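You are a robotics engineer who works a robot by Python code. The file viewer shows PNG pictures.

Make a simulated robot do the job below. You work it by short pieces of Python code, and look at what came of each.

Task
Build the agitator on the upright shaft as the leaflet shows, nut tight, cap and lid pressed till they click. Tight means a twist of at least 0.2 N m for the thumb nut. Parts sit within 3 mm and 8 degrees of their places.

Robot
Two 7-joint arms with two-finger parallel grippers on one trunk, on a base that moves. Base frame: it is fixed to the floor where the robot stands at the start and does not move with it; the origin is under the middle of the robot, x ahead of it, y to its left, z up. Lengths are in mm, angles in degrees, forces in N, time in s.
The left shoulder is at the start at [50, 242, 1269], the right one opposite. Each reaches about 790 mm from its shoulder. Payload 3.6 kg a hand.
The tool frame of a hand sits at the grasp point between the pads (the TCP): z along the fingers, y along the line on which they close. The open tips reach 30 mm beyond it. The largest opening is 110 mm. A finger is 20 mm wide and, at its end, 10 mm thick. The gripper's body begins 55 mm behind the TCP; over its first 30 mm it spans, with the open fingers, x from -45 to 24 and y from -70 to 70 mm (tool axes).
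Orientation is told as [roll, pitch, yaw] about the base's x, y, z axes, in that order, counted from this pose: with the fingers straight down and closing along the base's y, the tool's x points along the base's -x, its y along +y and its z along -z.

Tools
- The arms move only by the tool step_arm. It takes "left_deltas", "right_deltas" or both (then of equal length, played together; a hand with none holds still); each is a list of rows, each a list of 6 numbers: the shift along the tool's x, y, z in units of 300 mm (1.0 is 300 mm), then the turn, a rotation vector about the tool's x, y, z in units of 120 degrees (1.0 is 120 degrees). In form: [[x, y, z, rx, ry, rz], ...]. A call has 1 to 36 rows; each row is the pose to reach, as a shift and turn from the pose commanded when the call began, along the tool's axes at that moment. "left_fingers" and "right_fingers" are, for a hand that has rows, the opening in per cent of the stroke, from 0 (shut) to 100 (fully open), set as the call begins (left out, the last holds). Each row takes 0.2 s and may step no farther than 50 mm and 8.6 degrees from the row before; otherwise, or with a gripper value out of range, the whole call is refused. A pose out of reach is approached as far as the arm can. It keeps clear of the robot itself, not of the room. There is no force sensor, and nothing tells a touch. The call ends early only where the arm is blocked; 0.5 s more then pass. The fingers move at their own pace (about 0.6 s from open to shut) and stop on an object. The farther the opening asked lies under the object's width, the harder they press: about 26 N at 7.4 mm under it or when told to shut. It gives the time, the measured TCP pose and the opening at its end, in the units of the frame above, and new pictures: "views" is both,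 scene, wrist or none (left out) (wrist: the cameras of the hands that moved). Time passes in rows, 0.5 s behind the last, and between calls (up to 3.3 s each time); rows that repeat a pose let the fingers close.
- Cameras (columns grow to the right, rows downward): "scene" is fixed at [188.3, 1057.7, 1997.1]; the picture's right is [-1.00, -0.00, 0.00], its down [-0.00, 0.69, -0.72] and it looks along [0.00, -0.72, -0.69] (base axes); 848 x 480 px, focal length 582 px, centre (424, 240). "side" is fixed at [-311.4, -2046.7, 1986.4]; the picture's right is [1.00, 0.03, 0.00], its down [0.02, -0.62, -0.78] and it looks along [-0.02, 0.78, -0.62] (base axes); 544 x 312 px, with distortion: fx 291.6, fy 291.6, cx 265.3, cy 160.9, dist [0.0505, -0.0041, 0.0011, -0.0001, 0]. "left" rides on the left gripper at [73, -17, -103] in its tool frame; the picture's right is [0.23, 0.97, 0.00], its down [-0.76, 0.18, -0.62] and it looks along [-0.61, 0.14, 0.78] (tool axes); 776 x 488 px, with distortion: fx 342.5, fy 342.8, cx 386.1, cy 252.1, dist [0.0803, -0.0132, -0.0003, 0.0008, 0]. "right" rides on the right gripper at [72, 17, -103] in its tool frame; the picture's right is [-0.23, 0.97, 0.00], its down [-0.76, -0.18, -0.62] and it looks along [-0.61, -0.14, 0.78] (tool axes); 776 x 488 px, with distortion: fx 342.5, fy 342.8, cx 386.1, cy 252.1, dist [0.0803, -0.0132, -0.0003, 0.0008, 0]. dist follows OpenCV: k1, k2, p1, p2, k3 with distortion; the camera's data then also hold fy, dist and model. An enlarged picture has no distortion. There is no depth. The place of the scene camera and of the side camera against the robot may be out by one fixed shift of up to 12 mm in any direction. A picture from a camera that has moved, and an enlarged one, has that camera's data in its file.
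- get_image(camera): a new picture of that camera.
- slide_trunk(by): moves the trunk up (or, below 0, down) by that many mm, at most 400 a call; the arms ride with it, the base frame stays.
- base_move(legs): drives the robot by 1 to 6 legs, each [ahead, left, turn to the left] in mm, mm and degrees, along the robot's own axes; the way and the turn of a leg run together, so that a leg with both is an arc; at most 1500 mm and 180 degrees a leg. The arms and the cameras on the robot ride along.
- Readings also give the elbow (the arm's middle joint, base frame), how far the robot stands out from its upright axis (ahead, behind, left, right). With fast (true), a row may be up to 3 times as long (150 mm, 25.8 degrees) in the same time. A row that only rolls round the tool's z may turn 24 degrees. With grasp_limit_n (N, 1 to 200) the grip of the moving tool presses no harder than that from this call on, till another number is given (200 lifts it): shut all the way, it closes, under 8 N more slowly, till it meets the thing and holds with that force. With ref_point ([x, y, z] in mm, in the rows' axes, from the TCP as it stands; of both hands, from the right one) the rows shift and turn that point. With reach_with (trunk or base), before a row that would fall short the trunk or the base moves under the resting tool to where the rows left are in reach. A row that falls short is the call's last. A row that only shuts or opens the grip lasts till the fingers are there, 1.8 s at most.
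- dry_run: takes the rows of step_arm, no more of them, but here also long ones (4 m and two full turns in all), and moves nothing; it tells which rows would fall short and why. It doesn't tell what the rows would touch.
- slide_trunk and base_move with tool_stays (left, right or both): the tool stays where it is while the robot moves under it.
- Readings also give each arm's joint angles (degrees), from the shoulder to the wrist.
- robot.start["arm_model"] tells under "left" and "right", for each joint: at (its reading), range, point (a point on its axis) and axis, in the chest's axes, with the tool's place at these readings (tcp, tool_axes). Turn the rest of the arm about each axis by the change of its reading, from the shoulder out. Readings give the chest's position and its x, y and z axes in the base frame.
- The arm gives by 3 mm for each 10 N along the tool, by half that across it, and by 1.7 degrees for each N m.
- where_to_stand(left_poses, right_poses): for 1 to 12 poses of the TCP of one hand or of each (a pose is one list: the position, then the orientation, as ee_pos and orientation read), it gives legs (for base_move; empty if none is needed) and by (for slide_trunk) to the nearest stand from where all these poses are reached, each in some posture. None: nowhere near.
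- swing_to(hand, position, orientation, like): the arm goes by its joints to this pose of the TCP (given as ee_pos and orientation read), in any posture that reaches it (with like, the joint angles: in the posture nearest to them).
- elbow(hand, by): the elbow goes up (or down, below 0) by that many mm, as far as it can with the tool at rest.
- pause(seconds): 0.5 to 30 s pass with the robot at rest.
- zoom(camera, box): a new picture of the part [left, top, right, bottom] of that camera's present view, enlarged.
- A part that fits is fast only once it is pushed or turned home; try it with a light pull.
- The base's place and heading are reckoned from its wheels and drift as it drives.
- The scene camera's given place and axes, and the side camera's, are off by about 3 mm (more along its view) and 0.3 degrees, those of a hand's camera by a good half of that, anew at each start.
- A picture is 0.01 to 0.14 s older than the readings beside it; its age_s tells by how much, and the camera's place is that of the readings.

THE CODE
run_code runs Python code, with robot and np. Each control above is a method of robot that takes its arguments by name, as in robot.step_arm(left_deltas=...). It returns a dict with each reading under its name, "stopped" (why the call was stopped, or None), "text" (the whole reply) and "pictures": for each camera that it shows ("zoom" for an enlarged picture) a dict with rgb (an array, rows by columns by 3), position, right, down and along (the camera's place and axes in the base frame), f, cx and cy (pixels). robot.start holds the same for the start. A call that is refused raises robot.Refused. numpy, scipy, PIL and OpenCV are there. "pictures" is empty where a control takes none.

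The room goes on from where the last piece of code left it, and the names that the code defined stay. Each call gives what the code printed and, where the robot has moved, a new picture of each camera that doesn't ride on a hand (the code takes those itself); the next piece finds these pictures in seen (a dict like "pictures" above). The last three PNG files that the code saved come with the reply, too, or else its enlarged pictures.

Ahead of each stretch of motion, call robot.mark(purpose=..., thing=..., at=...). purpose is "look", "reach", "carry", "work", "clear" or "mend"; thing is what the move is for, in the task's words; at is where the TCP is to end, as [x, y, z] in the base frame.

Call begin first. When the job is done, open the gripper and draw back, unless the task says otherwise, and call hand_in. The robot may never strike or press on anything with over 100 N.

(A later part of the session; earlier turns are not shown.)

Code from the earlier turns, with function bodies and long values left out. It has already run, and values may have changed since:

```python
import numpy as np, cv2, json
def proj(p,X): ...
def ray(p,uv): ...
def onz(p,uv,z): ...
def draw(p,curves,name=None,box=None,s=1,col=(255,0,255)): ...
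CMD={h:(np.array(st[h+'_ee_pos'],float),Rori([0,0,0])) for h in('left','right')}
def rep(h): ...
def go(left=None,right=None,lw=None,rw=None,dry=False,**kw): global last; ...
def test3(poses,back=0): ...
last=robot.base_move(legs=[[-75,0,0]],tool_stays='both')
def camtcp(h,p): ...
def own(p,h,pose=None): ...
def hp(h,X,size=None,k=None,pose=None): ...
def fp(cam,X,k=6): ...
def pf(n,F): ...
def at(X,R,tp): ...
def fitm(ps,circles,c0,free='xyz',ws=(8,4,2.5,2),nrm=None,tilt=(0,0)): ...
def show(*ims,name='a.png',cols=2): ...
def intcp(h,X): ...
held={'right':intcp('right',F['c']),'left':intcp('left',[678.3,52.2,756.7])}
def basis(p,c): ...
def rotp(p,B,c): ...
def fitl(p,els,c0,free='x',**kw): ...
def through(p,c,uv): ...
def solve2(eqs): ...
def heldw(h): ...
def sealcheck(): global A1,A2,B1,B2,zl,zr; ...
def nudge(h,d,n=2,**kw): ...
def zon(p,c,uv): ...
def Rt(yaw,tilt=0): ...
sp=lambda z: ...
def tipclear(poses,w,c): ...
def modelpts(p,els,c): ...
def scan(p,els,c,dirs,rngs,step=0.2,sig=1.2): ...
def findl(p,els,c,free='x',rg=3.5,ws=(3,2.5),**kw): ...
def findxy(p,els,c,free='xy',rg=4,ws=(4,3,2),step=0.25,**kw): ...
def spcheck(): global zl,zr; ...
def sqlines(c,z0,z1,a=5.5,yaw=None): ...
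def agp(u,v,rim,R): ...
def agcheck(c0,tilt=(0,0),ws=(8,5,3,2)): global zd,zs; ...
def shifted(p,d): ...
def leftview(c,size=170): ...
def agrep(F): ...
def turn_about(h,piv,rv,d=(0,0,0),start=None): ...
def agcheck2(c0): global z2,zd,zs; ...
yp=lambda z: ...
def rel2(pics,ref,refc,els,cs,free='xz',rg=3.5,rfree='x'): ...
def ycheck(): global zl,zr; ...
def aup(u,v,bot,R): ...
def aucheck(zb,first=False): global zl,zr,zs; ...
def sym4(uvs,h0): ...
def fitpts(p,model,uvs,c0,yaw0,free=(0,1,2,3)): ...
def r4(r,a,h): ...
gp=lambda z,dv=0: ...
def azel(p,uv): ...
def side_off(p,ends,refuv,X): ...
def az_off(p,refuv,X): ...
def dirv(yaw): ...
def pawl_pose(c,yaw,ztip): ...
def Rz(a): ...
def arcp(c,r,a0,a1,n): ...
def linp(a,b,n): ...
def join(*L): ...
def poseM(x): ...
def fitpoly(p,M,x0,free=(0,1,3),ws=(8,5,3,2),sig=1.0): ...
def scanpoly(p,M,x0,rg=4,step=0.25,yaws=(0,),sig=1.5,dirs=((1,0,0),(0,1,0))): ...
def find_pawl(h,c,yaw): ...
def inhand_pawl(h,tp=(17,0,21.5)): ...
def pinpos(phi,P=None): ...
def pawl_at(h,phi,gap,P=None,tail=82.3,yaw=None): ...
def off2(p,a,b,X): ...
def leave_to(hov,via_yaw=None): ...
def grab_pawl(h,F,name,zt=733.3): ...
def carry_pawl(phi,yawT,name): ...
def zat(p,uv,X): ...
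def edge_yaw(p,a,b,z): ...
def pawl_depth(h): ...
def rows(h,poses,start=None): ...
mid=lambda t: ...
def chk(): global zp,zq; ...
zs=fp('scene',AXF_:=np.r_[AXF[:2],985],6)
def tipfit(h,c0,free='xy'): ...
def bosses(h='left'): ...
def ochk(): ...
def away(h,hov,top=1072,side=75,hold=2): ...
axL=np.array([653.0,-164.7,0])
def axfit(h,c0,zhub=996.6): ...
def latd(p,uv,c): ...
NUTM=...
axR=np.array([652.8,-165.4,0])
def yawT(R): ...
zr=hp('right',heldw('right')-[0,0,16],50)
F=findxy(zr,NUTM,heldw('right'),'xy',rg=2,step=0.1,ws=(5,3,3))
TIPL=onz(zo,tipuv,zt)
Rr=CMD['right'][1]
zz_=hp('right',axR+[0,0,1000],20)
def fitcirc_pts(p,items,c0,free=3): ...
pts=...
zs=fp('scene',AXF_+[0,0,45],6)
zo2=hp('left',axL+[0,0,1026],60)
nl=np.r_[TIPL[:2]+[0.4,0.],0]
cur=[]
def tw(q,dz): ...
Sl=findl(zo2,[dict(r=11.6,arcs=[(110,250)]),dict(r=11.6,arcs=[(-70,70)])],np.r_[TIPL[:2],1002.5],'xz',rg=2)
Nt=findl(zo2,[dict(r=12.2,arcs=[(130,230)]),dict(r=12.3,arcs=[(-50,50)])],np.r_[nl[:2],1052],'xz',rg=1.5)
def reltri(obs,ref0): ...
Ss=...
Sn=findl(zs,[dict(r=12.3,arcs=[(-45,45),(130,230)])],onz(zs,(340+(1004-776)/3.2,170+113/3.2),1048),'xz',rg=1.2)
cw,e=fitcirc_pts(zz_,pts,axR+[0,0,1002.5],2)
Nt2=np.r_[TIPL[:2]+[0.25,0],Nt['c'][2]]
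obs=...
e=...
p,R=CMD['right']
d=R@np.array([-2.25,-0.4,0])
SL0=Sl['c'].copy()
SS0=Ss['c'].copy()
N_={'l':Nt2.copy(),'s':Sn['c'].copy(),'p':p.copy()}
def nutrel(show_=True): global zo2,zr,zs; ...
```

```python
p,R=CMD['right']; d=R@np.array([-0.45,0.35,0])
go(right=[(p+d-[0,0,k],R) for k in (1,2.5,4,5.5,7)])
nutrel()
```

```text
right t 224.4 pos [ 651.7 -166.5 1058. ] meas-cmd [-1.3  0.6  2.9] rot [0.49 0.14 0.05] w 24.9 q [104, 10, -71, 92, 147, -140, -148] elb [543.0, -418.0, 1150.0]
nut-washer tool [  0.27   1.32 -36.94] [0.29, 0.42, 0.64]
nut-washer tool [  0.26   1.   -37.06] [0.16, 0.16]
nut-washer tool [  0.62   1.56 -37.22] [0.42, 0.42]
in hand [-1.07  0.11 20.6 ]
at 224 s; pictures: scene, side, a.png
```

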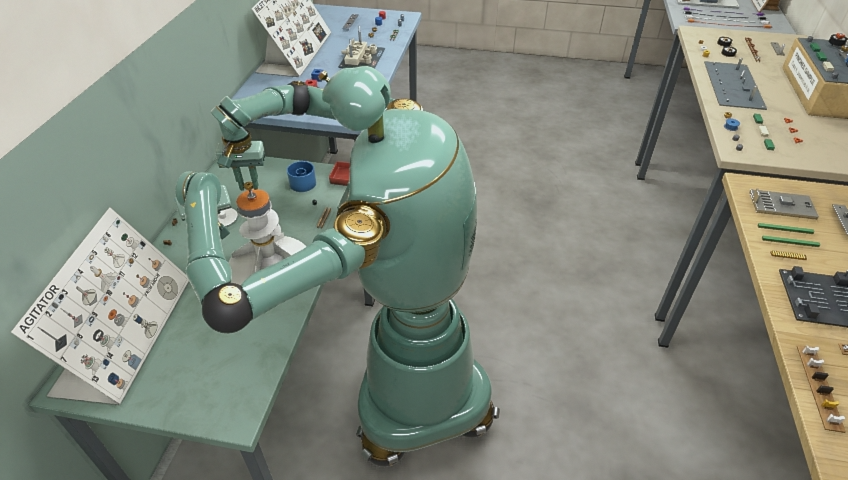

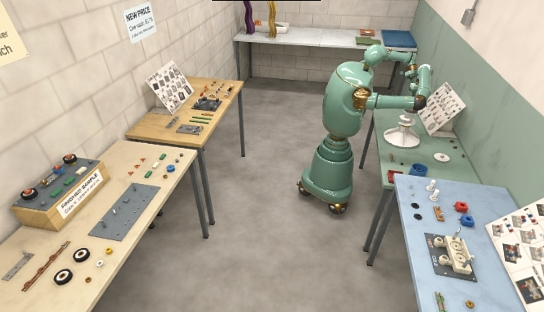

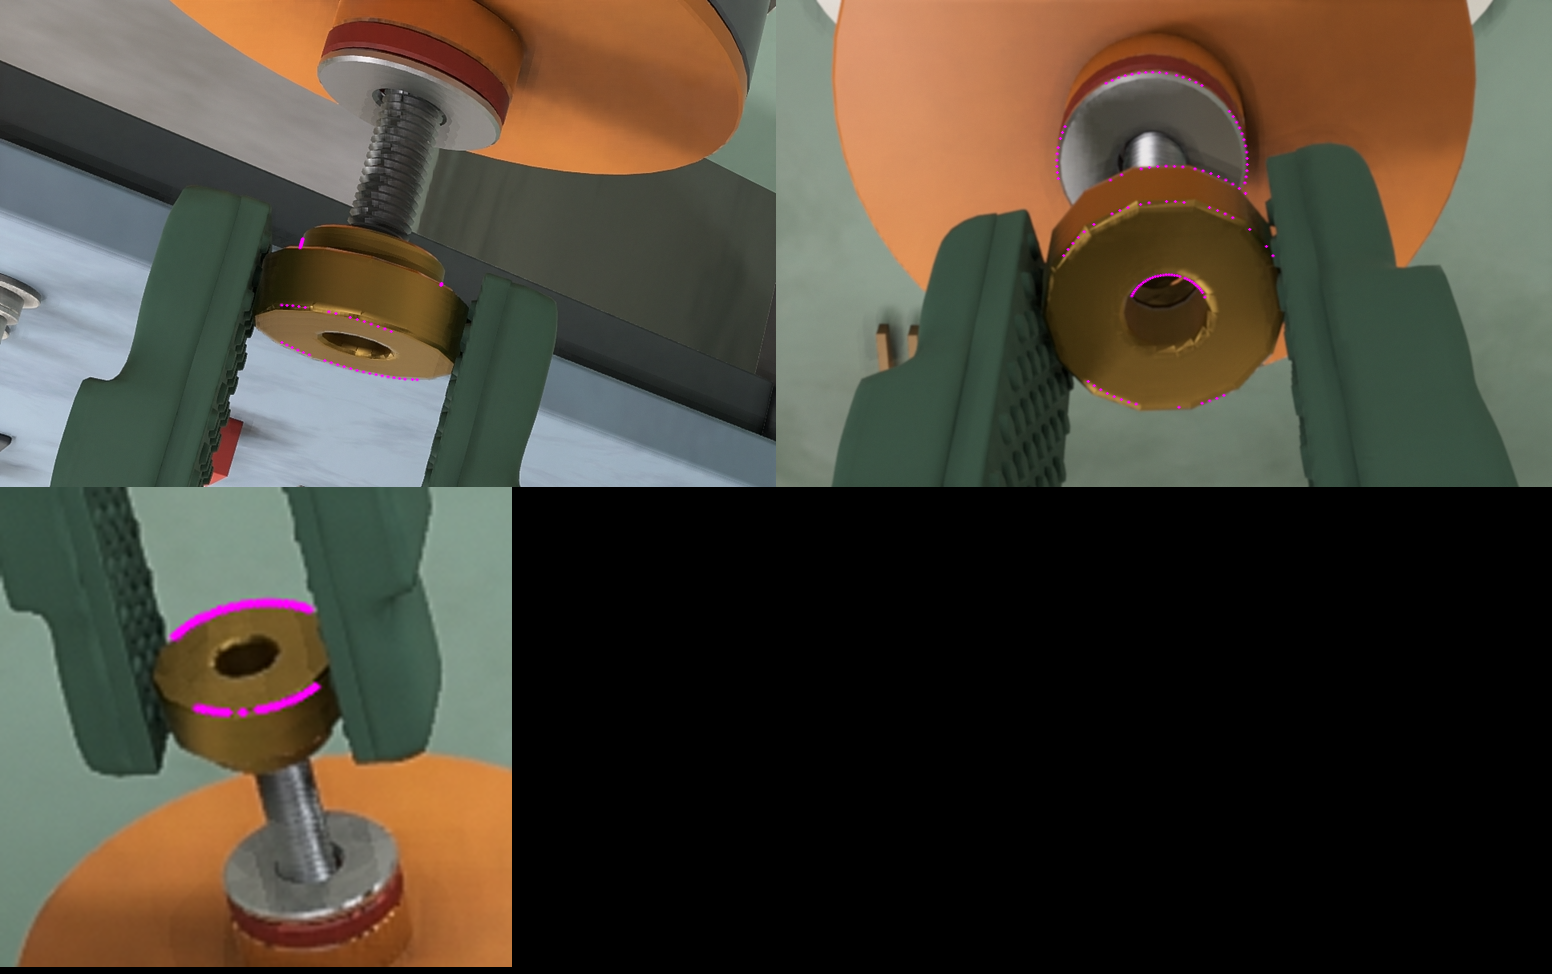

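```python
p,R=CMD['right']; d=R@np.array([0.05,-0.65,0])
go(right=[(p+d-[0,0,k],R) for k in (1,3,5)])
nutrel()
```

```text
right t 225.5 pos [ 651.9 -168.8 1051. ] meas-cmd [-0.5 -1.7  0.9] rot [ 0.4   0.03 -0.05] w 24.9 q [104, 10, -71, 93, 147, -139, -148] elb [543.0, -419.0, 1148.0]
nut-washer tool [  0.12   0.44 -32.35] [0.31, 0.54, 0.65]
nut-washer tool [  0.1    0.12 -32.46] [0.29, 0.29]
nut-washer tool [  0.56   0.74 -32.75] [0.38, 0.38]
in hand [-1.08  0.08 20.6 ]
at 225 s; pictures: scene, side, a.png
```

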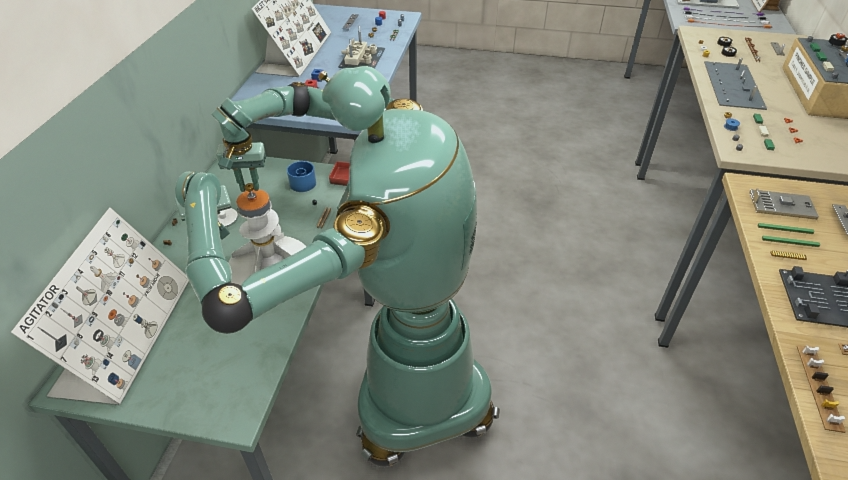

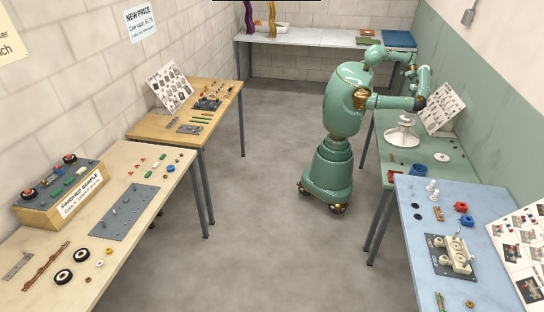

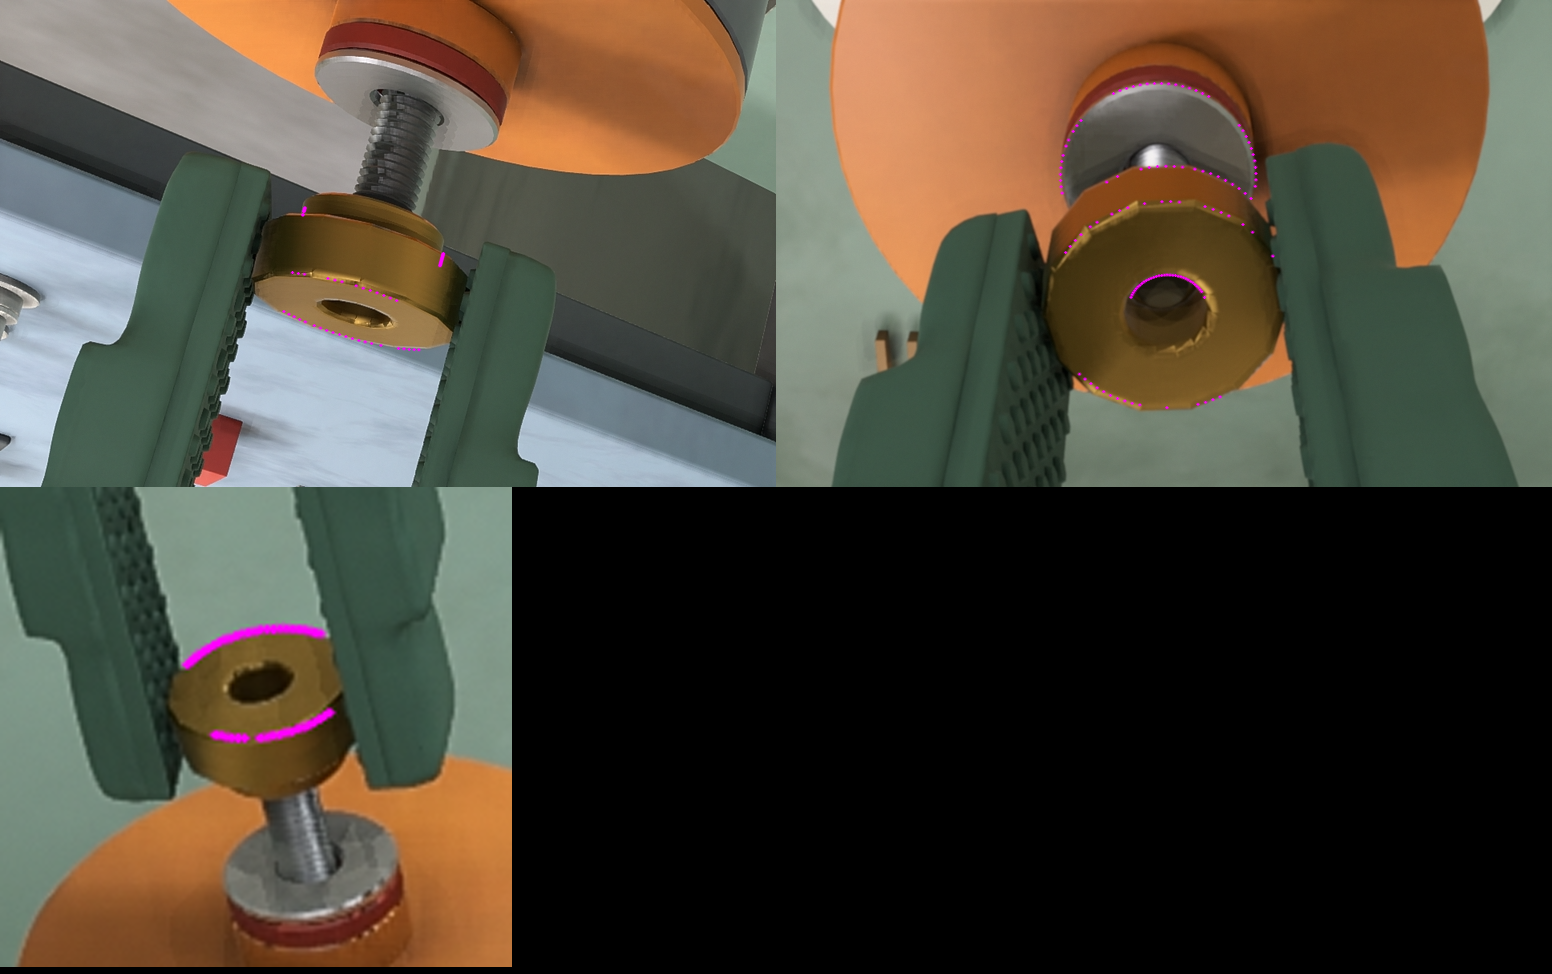

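```python
p,R=CMD['right']
go(right=[(p-[0,0,k],R) for k in (2,5,7.5,9)])
nutrel()
```

```text
right t 226.6 pos [ 652.  -167.7 1042.3] meas-cmd [-0.4 -0.6  1.2] rot [0.39 0.13 0.05] w 24.9 q [102, 10, -71, 93, 145, -139, -148] elb [542.0, -422.0, 1139.0]
nut-washer tool [ -0.26   0.41 -22.08] [0.2, 0.35, 0.54]
nut-washer tool [ -0.63   0.19 -22.02] [0.02, 0.02]
nut-washer tool [  0.07   0.59 -22.23] [0.35, 0.35]
in hand [-1.01  0.09 20.6 ]
at 227 s; pictures: scene, side, a.png
```

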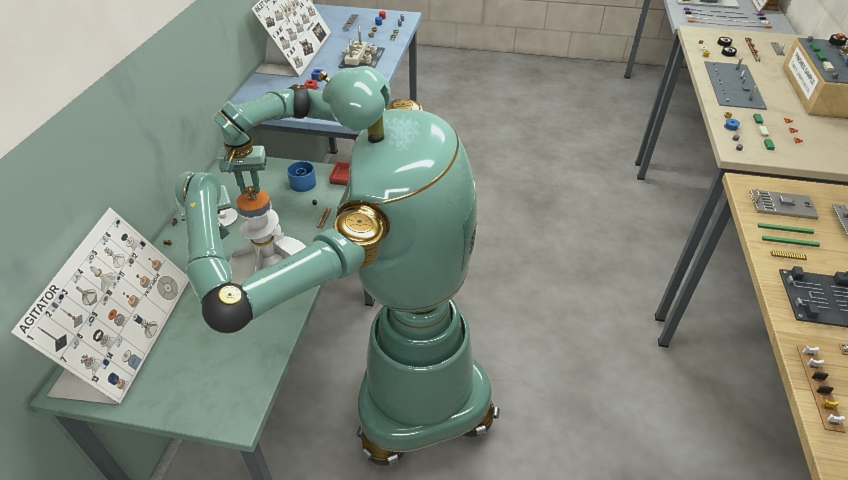

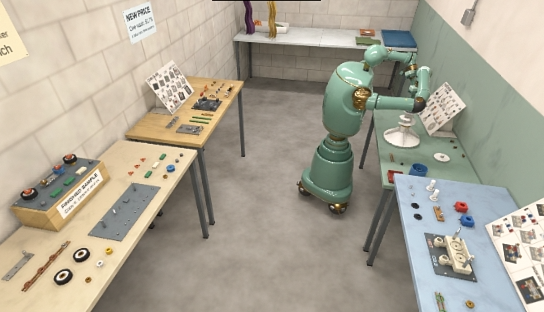

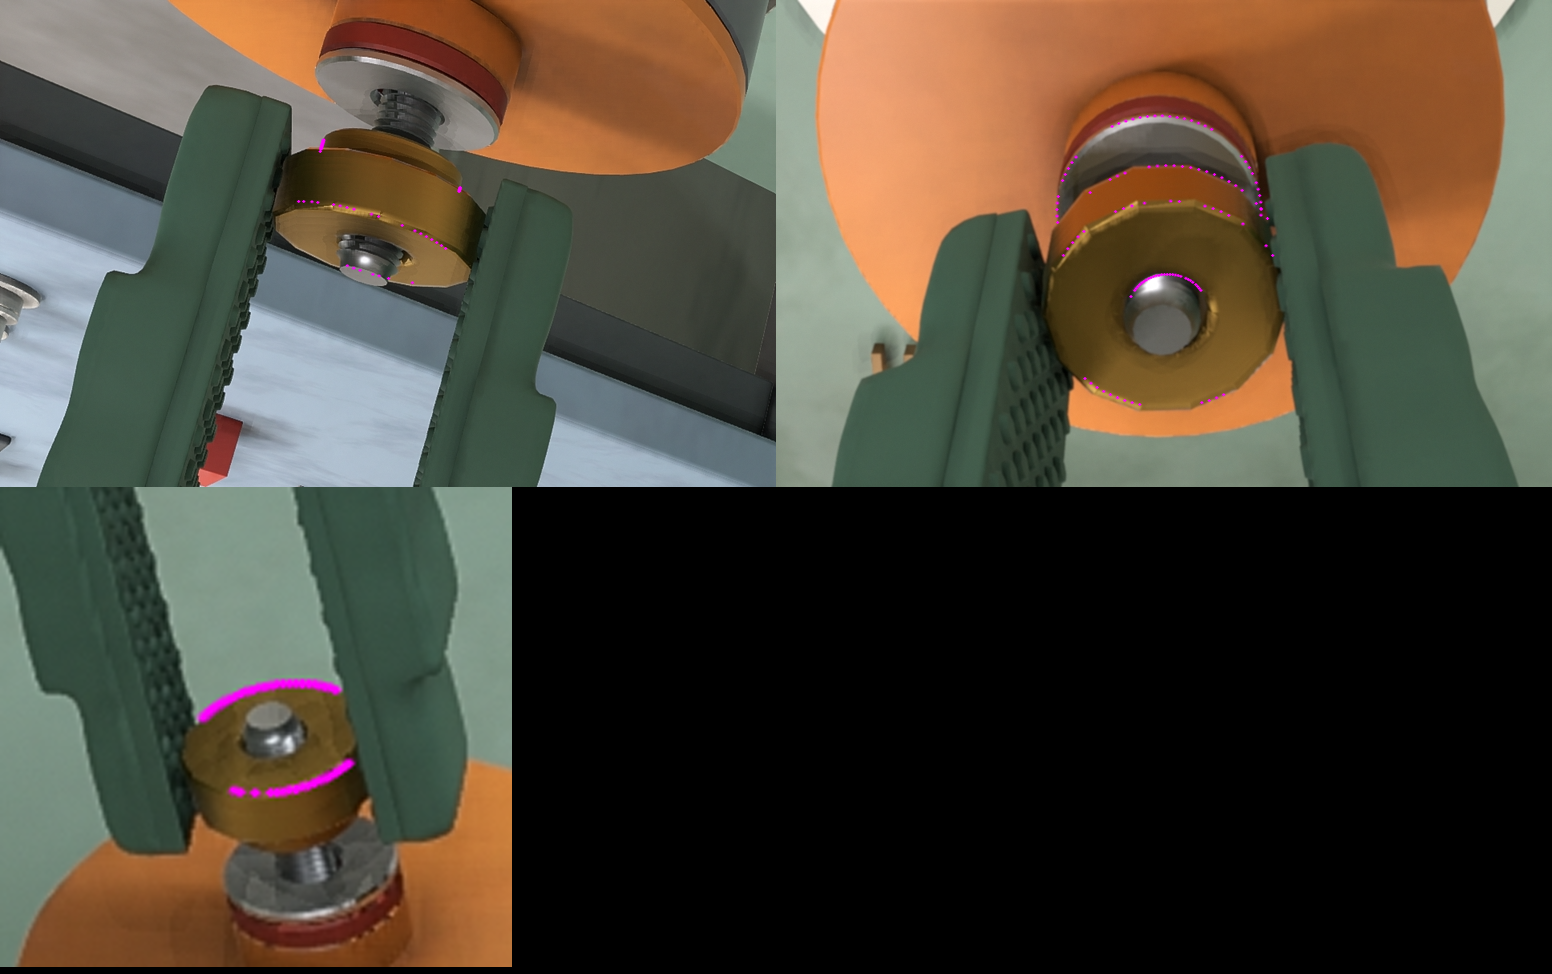

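```python
p,R=CMD['right']; d=R@np.array([0.4,0,0])
go(right=[(p+d-[0,0,k],R) for k in (2,4.5,6.7,8)])
nutrel()
zg=hp('left',axL+[0,0,1010],30); show(zo2['rgb'],zr['rgb'],zg['rgb'],cv2.resize(zs['rgb'][170:320,340:500],None,fx=3.2,fy=3.2,interpolation=cv2.INTER_CUBIC))
```

```text
right t 227.6 pos [ 651.4 -168.  1040. ] meas-cmd [-0.9 -1.3  6.9] rot [ 0.51 -0.06  0.05] w 24.4 q [102, 10, -71, 94, 144, -139, -148] elb [541.0, -418.0, 1138.0]
nut-washer tool [  1.34   1.09 -16.16] [0.71, 1.31, 0.71]
nut-washer tool [  4.78   0.85 -17.72] [0.66, 0.66]
nut-washer tool [  0.93   1.06 -16.78] [0.14, 0.14]
in hand [-0.73 -0.02 20.6 ]
at 228 s; pictures: scene, side, a.png
```

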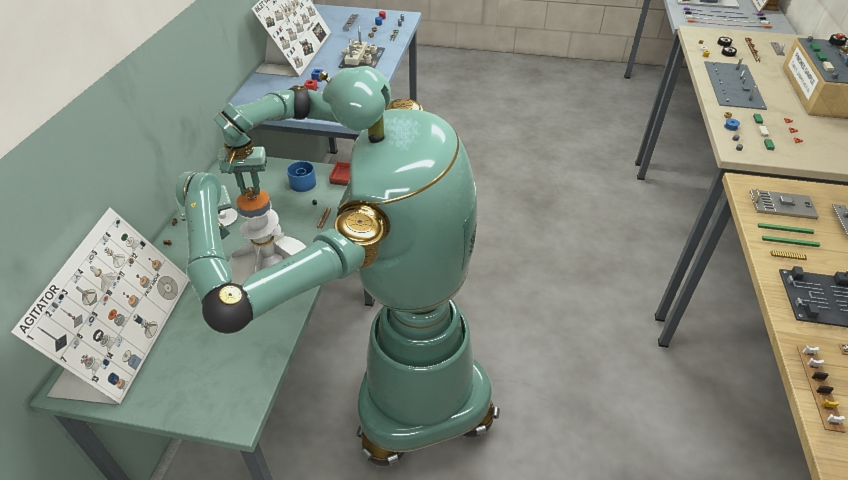

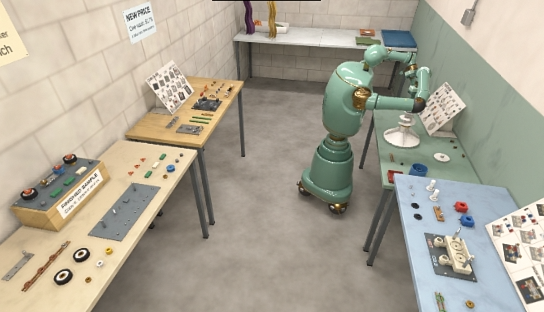

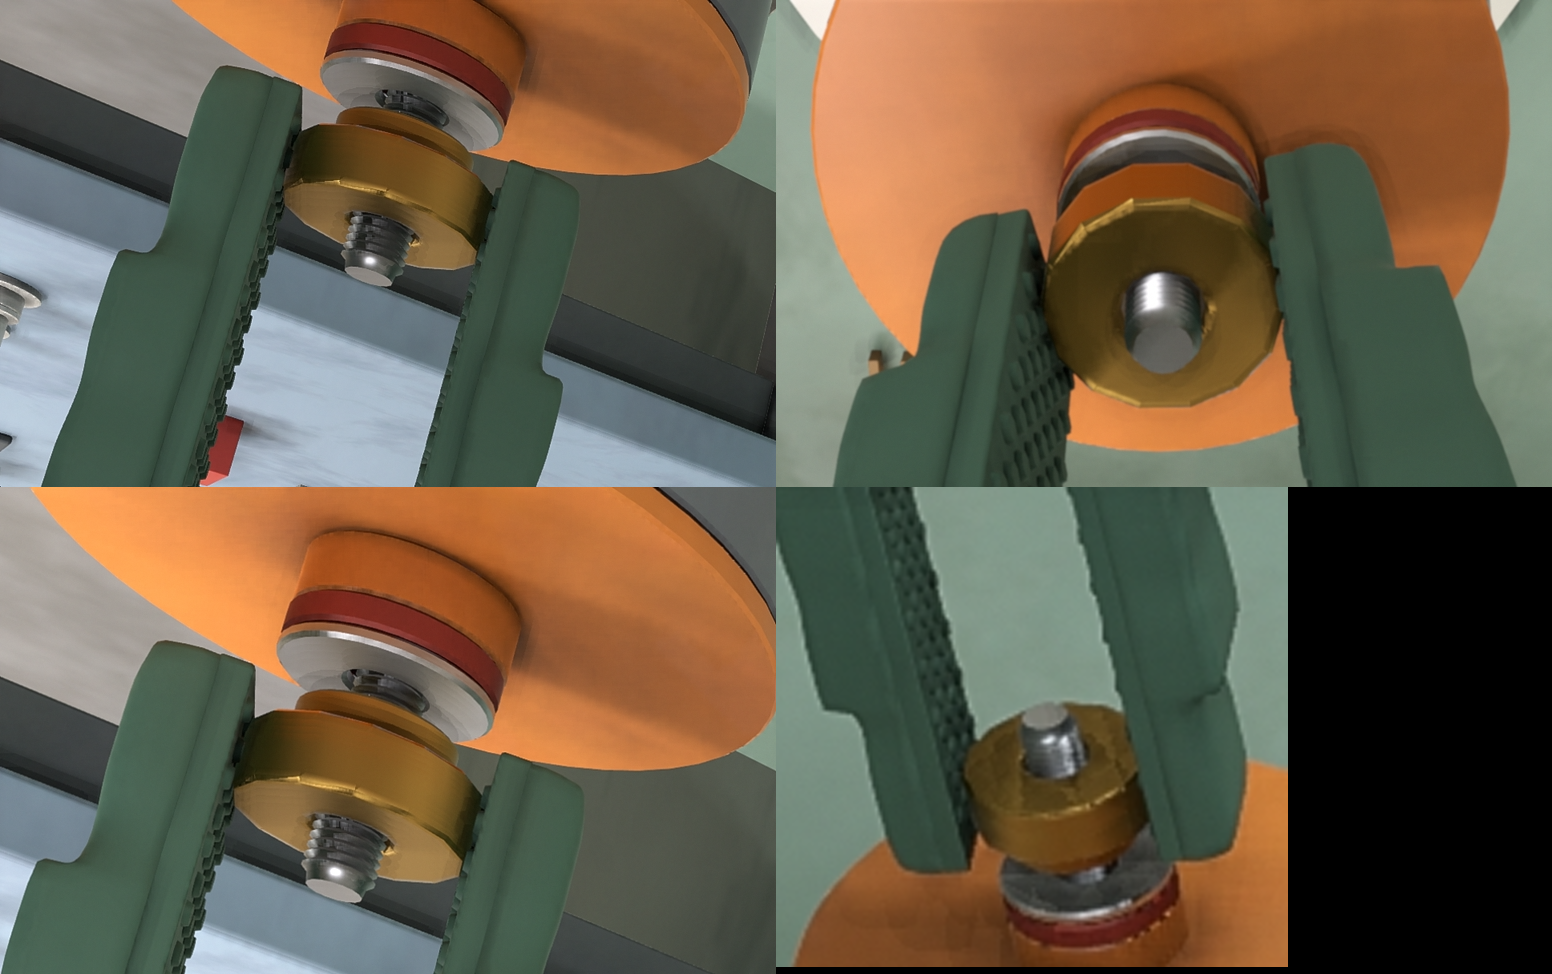

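```python
def nutz(z0=1023.):
    z=hp('left',axL+[0,0,1014],34)
    W=findl(z,[dict(r=11.9,dz=-1.6,arcs=[(-60,60)]),dict(r=11.95,dz=-4.7,arcs=[(-60,60)])],SL0,'xz',rg=1.0)
    a=findl(z,[dict(r=12.3,arcs=[(-45,45)]),dict(r=12.7,dz=-9.2,arcs=[(-45,45)])],np.r_[TIPL[:2]+[0.3,0],z0],'xz',rg=2.5)
    print('nut top',a['c'],a['med'],'steel',W['c'],'diff',a['c'][2]-SL0[2]); return a,draw(z,a['curves']+W['curves'])
a0,im0=nutz(1023.5)
p,R=CMD['right']; p1_=p+R@np.array([0,-0.4,0])+[0,0,2.3]
def roll(p,y0,y1,first=8):
    """pure roll rows with an eased start and end"""
    s=np.sign(y1-y0); L=abs(y1-y0); n=int(np.ceil((L-first-10)/23))
    st=[first]+[(L-first-10)/n]*n+[10]; return [(p,Rt(y)) for y in y0+s*np.cumsum(st)]
pl=roll(p1_,285,-25); print(len(pl),robot.dry_run(right_deltas=rows('right',pl))['text'])
show(im0)
```

```text
nut top [ 653.24 -164.7  1023.88] 0.59 steel [ 652.15 -164.73 1005.14] diff 19.322409951081795
15 every row is in reach
at 228 s; pictures: scene, side, a.png
```

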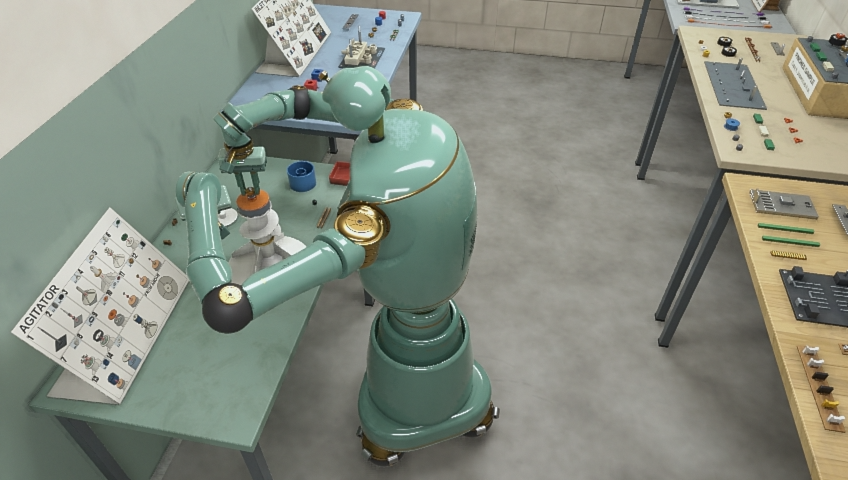

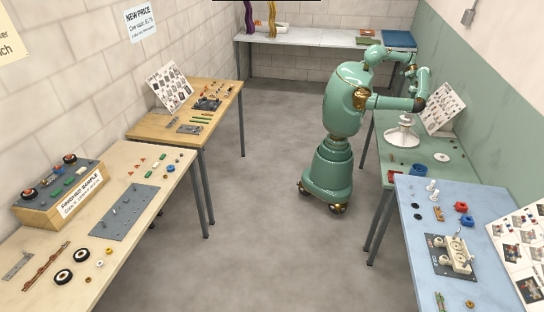

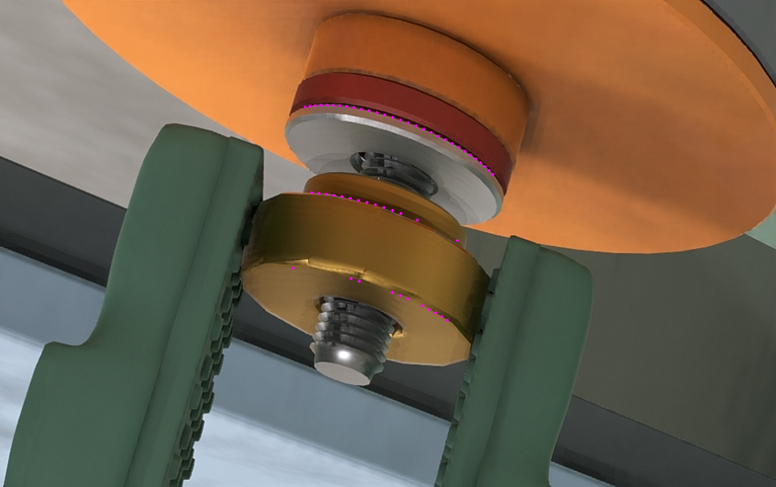

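```python
robot.mark(purpose='work',thing='thumb nut',at=p1_.tolist())
go(right=pl)
zr=hp('right',heldw('right')-[0,0,2],50); zg=hp('left',axL+[0,0,1014],34); zs=fp('scene',AXF_+[0,0,45],6)
show(zg['rgb'],zr['rgb'],cv2.resize(zs['rgb'][170:320,340:500],None,fx=3.2,fy=3.2,interpolation=cv2.INTER_CUBIC))
```

```text
right t 231.1 pos [ 651.3 -165.1 1036.7] meas-cmd [-0.6  1.6  1.3] rot [ 0.    0.   -0.45] w 23.1 q [138, 7, -116, 94, 151, -85, 121] elb [493.0, -399.0, 1304.0]
at 231 s; pictures: scene, side, a.png
```

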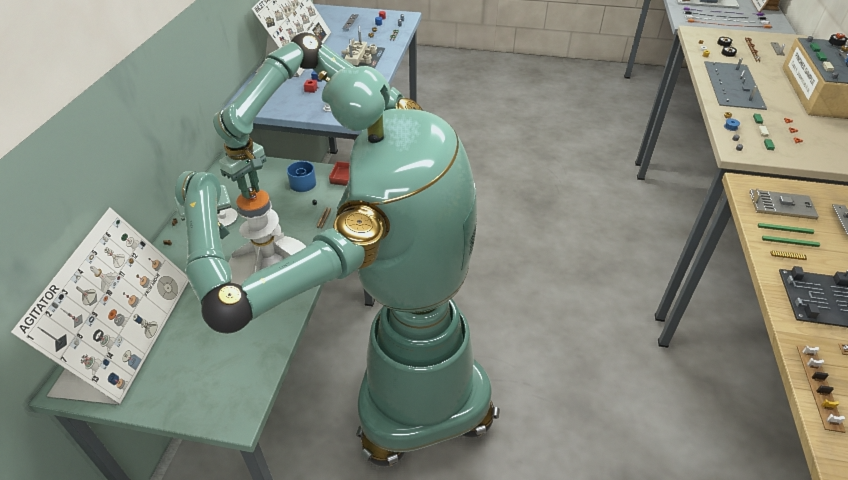

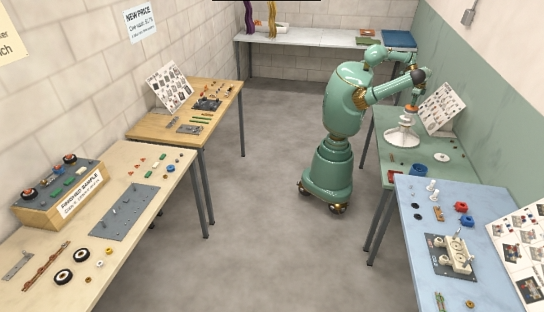

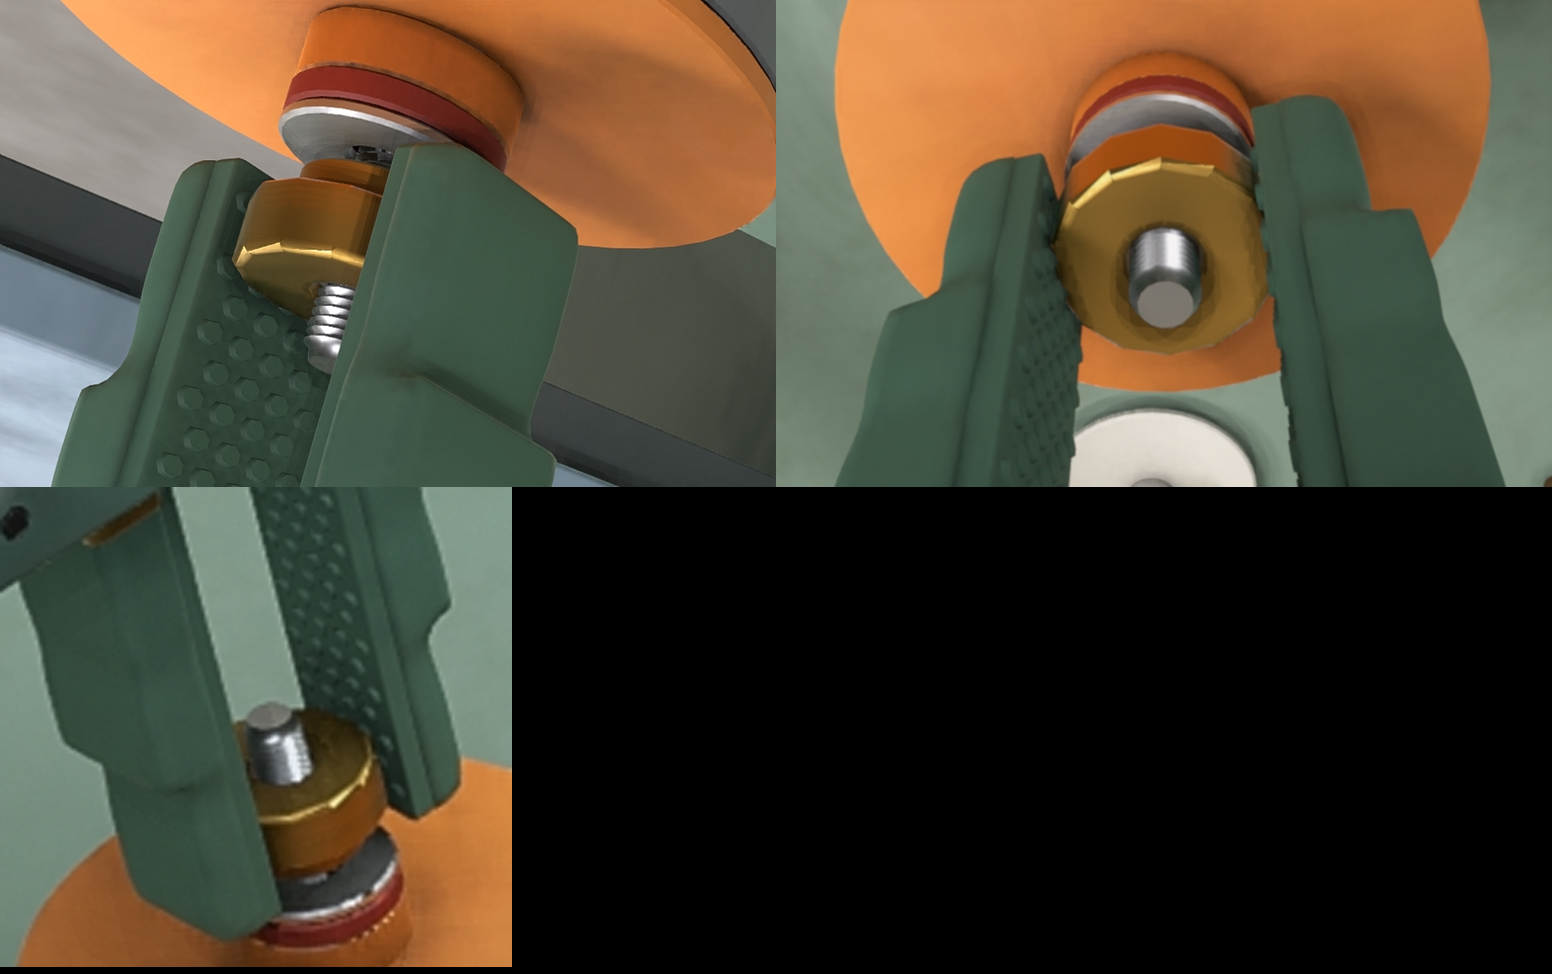

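```python
def nutz2(z0,arcs=(-70,0)):
    z=hp('left',axL+[0,0,1014],34)
    W=findl(z,[dict(r=11.95,dz=-4.7,arcs=[(-70,20)]),dict(r=11.95,dz=-12.9,arcs=[(-70,70)]),dict(r=11.95,side=(-11,-5))],SL0,'xz',rg=1.5)
    a=findl(z,[dict(r=12.7,dz=-9.2,arcs=[arcs]),dict(r=8.9,dz=-13.4,arcs=[arcs])],np.r_[W['c'][:2]+[0.5,0],z0+W['c'][2]],'z',rg=1.2)
    print('nut top - steel',round(a['c'][2]-W['c'][2],2),a['med'],a['n'],'steel',W['c'],W['med']); return draw(z,a['curves']+W['curves'])
show(nutz2(17.7,(-70,-5)),nutz2(17.7,(5,70)))
print(last['text'])
```

```text
nut top - steel 16.43 0.64 36 steel [ 651.7  -164.75 1003.36] 0.4
Traceback (most recent call last):
  File "code41", line 25, in findl
    return fitl(p,els,scan(p,els,c,dirs,[rg]*len(dirs),0.1 if len(dirs)==1 else 0.2),free,ws=ws,**kw)
  File "code31", line 10, in fitl
    F=fitm(rotp(p,B,c0),els,[0,0,0],free,**kw); F['d']=F['c'].copy(); F['c']=c0+B@F['c']; F['B']=B
  File "code27", line 27, in fitm
    s=least_squares(f,x[idx],loss='cauchy',f_scale=0.7); x[idx]=s.x
  File "code27", line 26, in f
    return np.concatenate([((proj(p,pts(y,i,u,h))-e)*nv).sum(1) for p,i,u,h,e,nv,j in E if len(u)])
           ~~~~~~~~~~~~~~^^^^^^^^^^^^^^^^^^^^^^^^^^^^^^^^^^^^^^^^^^^^^^^^^^^^^^^^^^^^^^^^^^^^^^^^^^
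ValueError: need at least one array to concatenate
at 231 s; pictures: 653_zoom.png, 654_zoom.png
```

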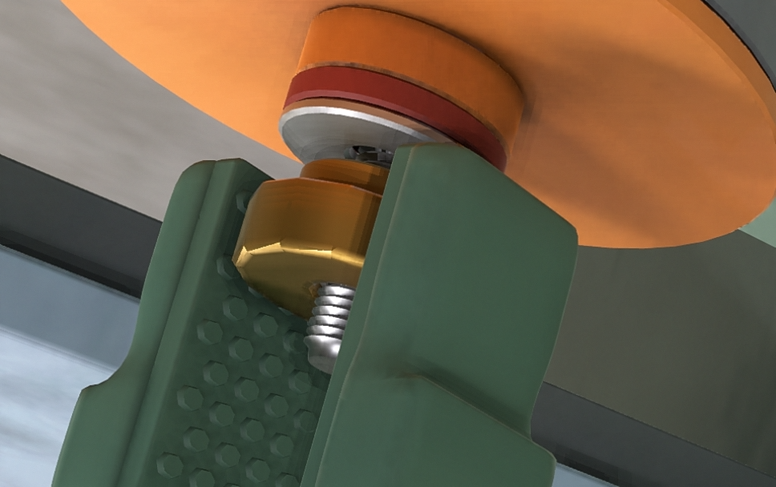

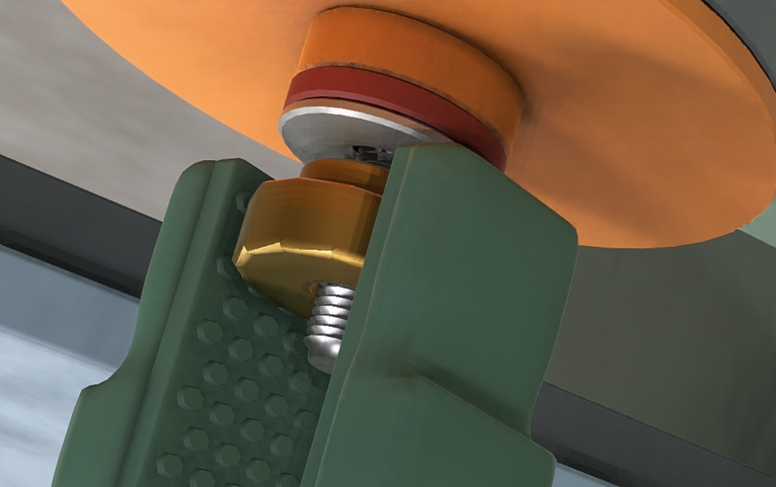

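```python
def oncyl(p,uv,c,r):
    d=ray(p,uv); o=p['position']-np.r_[c[:2],0]; A=d[:2]@d[:2]; B=o[:2]@d[:2]; C=o[:2]@o[:2]-r*r; t=(-B-np.sqrt(B*B-A*C))/A; return round(float(p['position'][2]+t*d[2]),2)
zg=hp('left',axL+[0,0,1014],34); c=np.array([651.6,-164.7,0])
k=5; crop=zg['rgb'][0:300,220:440]; im=cv2.resize(crop,None,fx=4,fy=4,interpolation=cv2.INTER_CUBIC)
show(im)
for nm,uv,r in [('hub bottom',(365,7.5),12),('red bottom',(350,67),12),('steel bottom',(345,101),12),('steel top',(342,113),11.5),('collar bottom',(350,160),8.7),('knob bottom',(330,180),12.6),('knob top',(315,254),12.2)]: print(nm,oncyl(zg,uv,c,r))
```

```text
hub bottom 991.15
red bottom 998.86
steel bottom 1003.16
steel top 1004.42
collar bottom 1008.63
knob bottom 1013.32
knob top 1022.24
at 231 s; pictures: a.png
```

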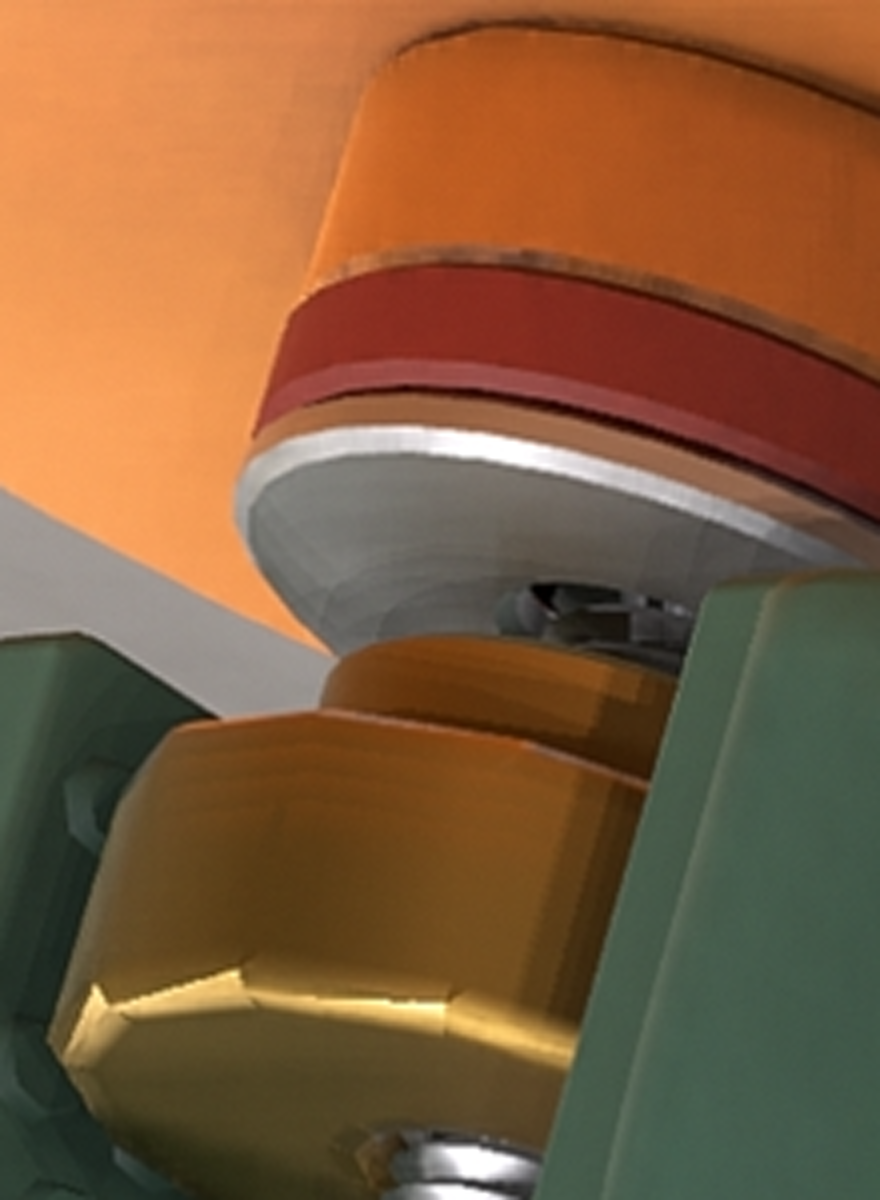

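```python
p,R=CMD['right']; p2=p+[0,0,1.0]
pl=[(p+[0,0,0.5],R)]+roll(p2,-25,295,first=6)
print(robot.dry_run(right_deltas=rows('right',pl))['text'])
robot.mark(purpose='work',thing='thumb nut',at=p2.tolist())
go(right=pl,rw=35)
def nutown(z0=20.6):
    p,R=CMD['right']; c=p+R@np.array([-1,0,z0]); z=hp('right',c-[0,0,2],50)
    F=findxy(z,[dict(r=12.8,dz=-0.6,arcs=[(-60,60),(125,235)]),dict(r=12.8,dz=-8.95,arcs=[(-60,60)])],c,'xy',rg=3,step=0.1,ws=(5,3,3)); print('nut in tool',intcp('right',F['c']),F['med']); return F,z
F,zr=nutown(); zg=hp('left',axL+[0,0,1014],34)
show(draw(zr,F['curves']),zg['rgb'])
```

```text
every row is in reach
right t 235.2 pos [ 650.7 -168.4 1036.7] meas-cmd [-1.2 -1.7  0.3] rot [0.05 0.22 0.05] w 35.0 q [99, 9, -69, 94, 146, -144, -154] elb [544.0, -416.0, 1125.0]
nut in tool [-0.71 -0.06 20.6 ] 0.91
at 235 s; pictures: scene, side, a.png
```

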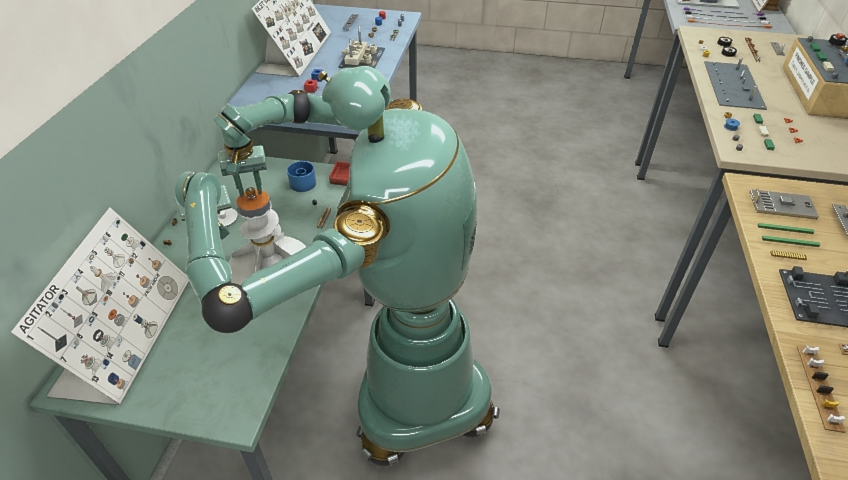

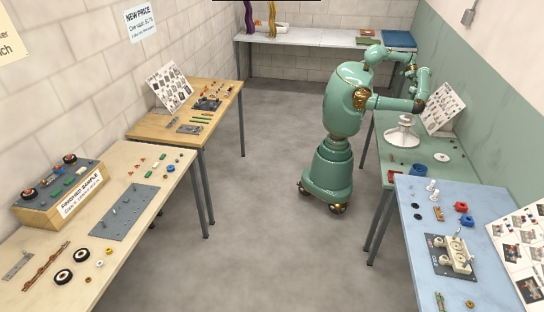

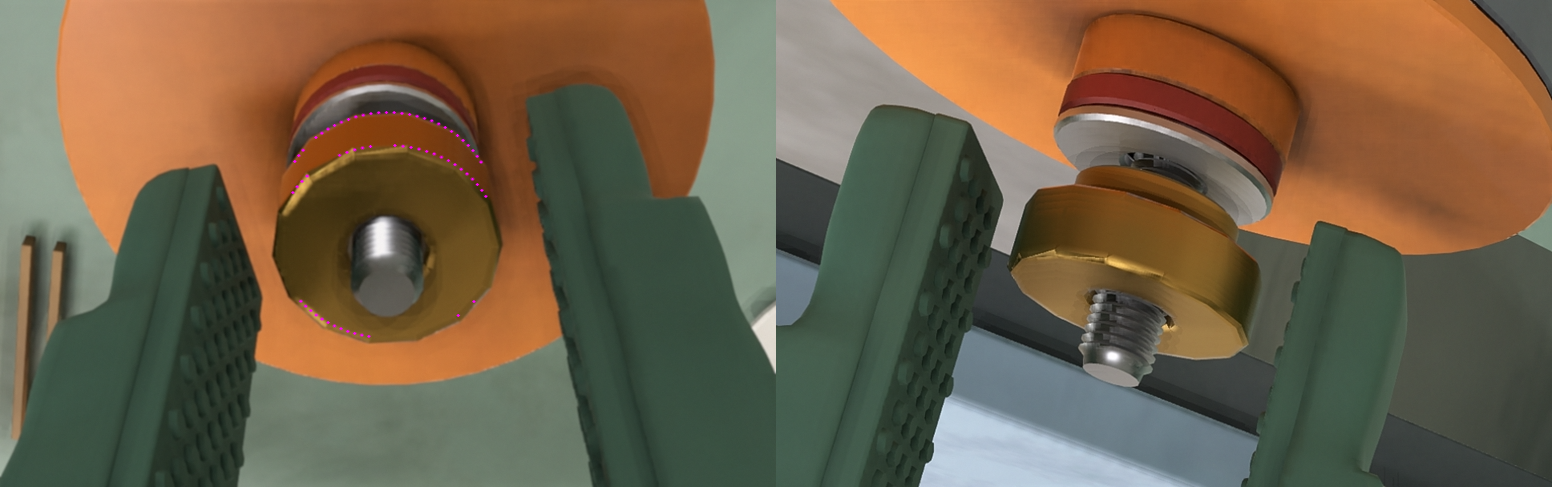

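```python
def stroke(y0=295,y1=-35,dz=1.15,back=True):
    p,R=CMD['right']; q=p-[0,0,dz]
    pl=[(p,R)]+roll(p-[0,0,dz*0.7],y0,y1,first=7); pl[-1]=(pl[-1][0],pl[-1][1])
    d=robot.dry_run(right_deltas=rows('right',pl))['text']
    assert 'every row' in d,d
    robot.mark(purpose='work',thing='thumb nut',at=q.tolist())
    r_=go(right=pl,rw=0); assert not r_['stopped']
    F,z=nutown()
    if back:
        pl=[(q,CMD['right'][1])]+roll(q,y1,y0,first=6)
        r_=go(right=pl,rw=35); assert not r_['stopped']
    return draw(z,F['curves'])
i1=stroke(); F,zr=nutown(); g1=hp('left',axL+[0,0,1014],34)
ims=[i1,g1['rgb']]
t=intcp('right',F['c'])
if abs(t[0]+1)<1.3 and abs(t[1])<1.3:
    i2=stroke(); F,zr=nutown(); g2=hp('left',axL+[0,0,1014],34); ims+=[draw(zr,F['curves']),g2['rgb']]
show(*ims)
```

```text
right t 239.2 pos [ 652.9 -166.5 1036.5] meas-cmd [1.  0.2 0.9] rot [ 0.28 -0.14  0.05] w 23.1 q [138, 8, -116, 94, 151, -85, 131] elb [492.0, -396.0, 1302.0]
nut in tool [-1.64 -0.63 20.6 ] 0.89
right t 243.2 pos [ 652.4 -167.  1036.5] meas-cmd [ 0.5 -0.3  1.3] rot [-0.1  -0.02  0.05] w 35.3 q [100, 9, -69, 94, 146, -144, -155] elb [544.0, -418.0, 1124.0]
nut in tool [-1.03  0.77 20.6 ] 0.95
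right t 247.3 pos [ 651.1 -167.1 1035.2] meas-cmd [-0.8 -0.4  0.8] rot [ 0.14 -0.14 -0.45] w 24.8 q [139, 8, -116, 94, 151, -84, 131] elb [490.0, -400.0, 1303.0]
nut in tool [-2.01 -0.62 20.6 ] 0.71
right t 251.5 pos [ 649.4 -167.  1035.7] meas-cmd [-2.5 -0.3  1.6] rot [0.   0.   0.05] w 34.4 q [98, 9, -68, 94, 147, -146, -153] elb [547.0, -416.0, 1120.0]
nut in tool [-1.22  0.42 20.6 ] 0.78
at 252 s; pictures: scene, side, a.png
```

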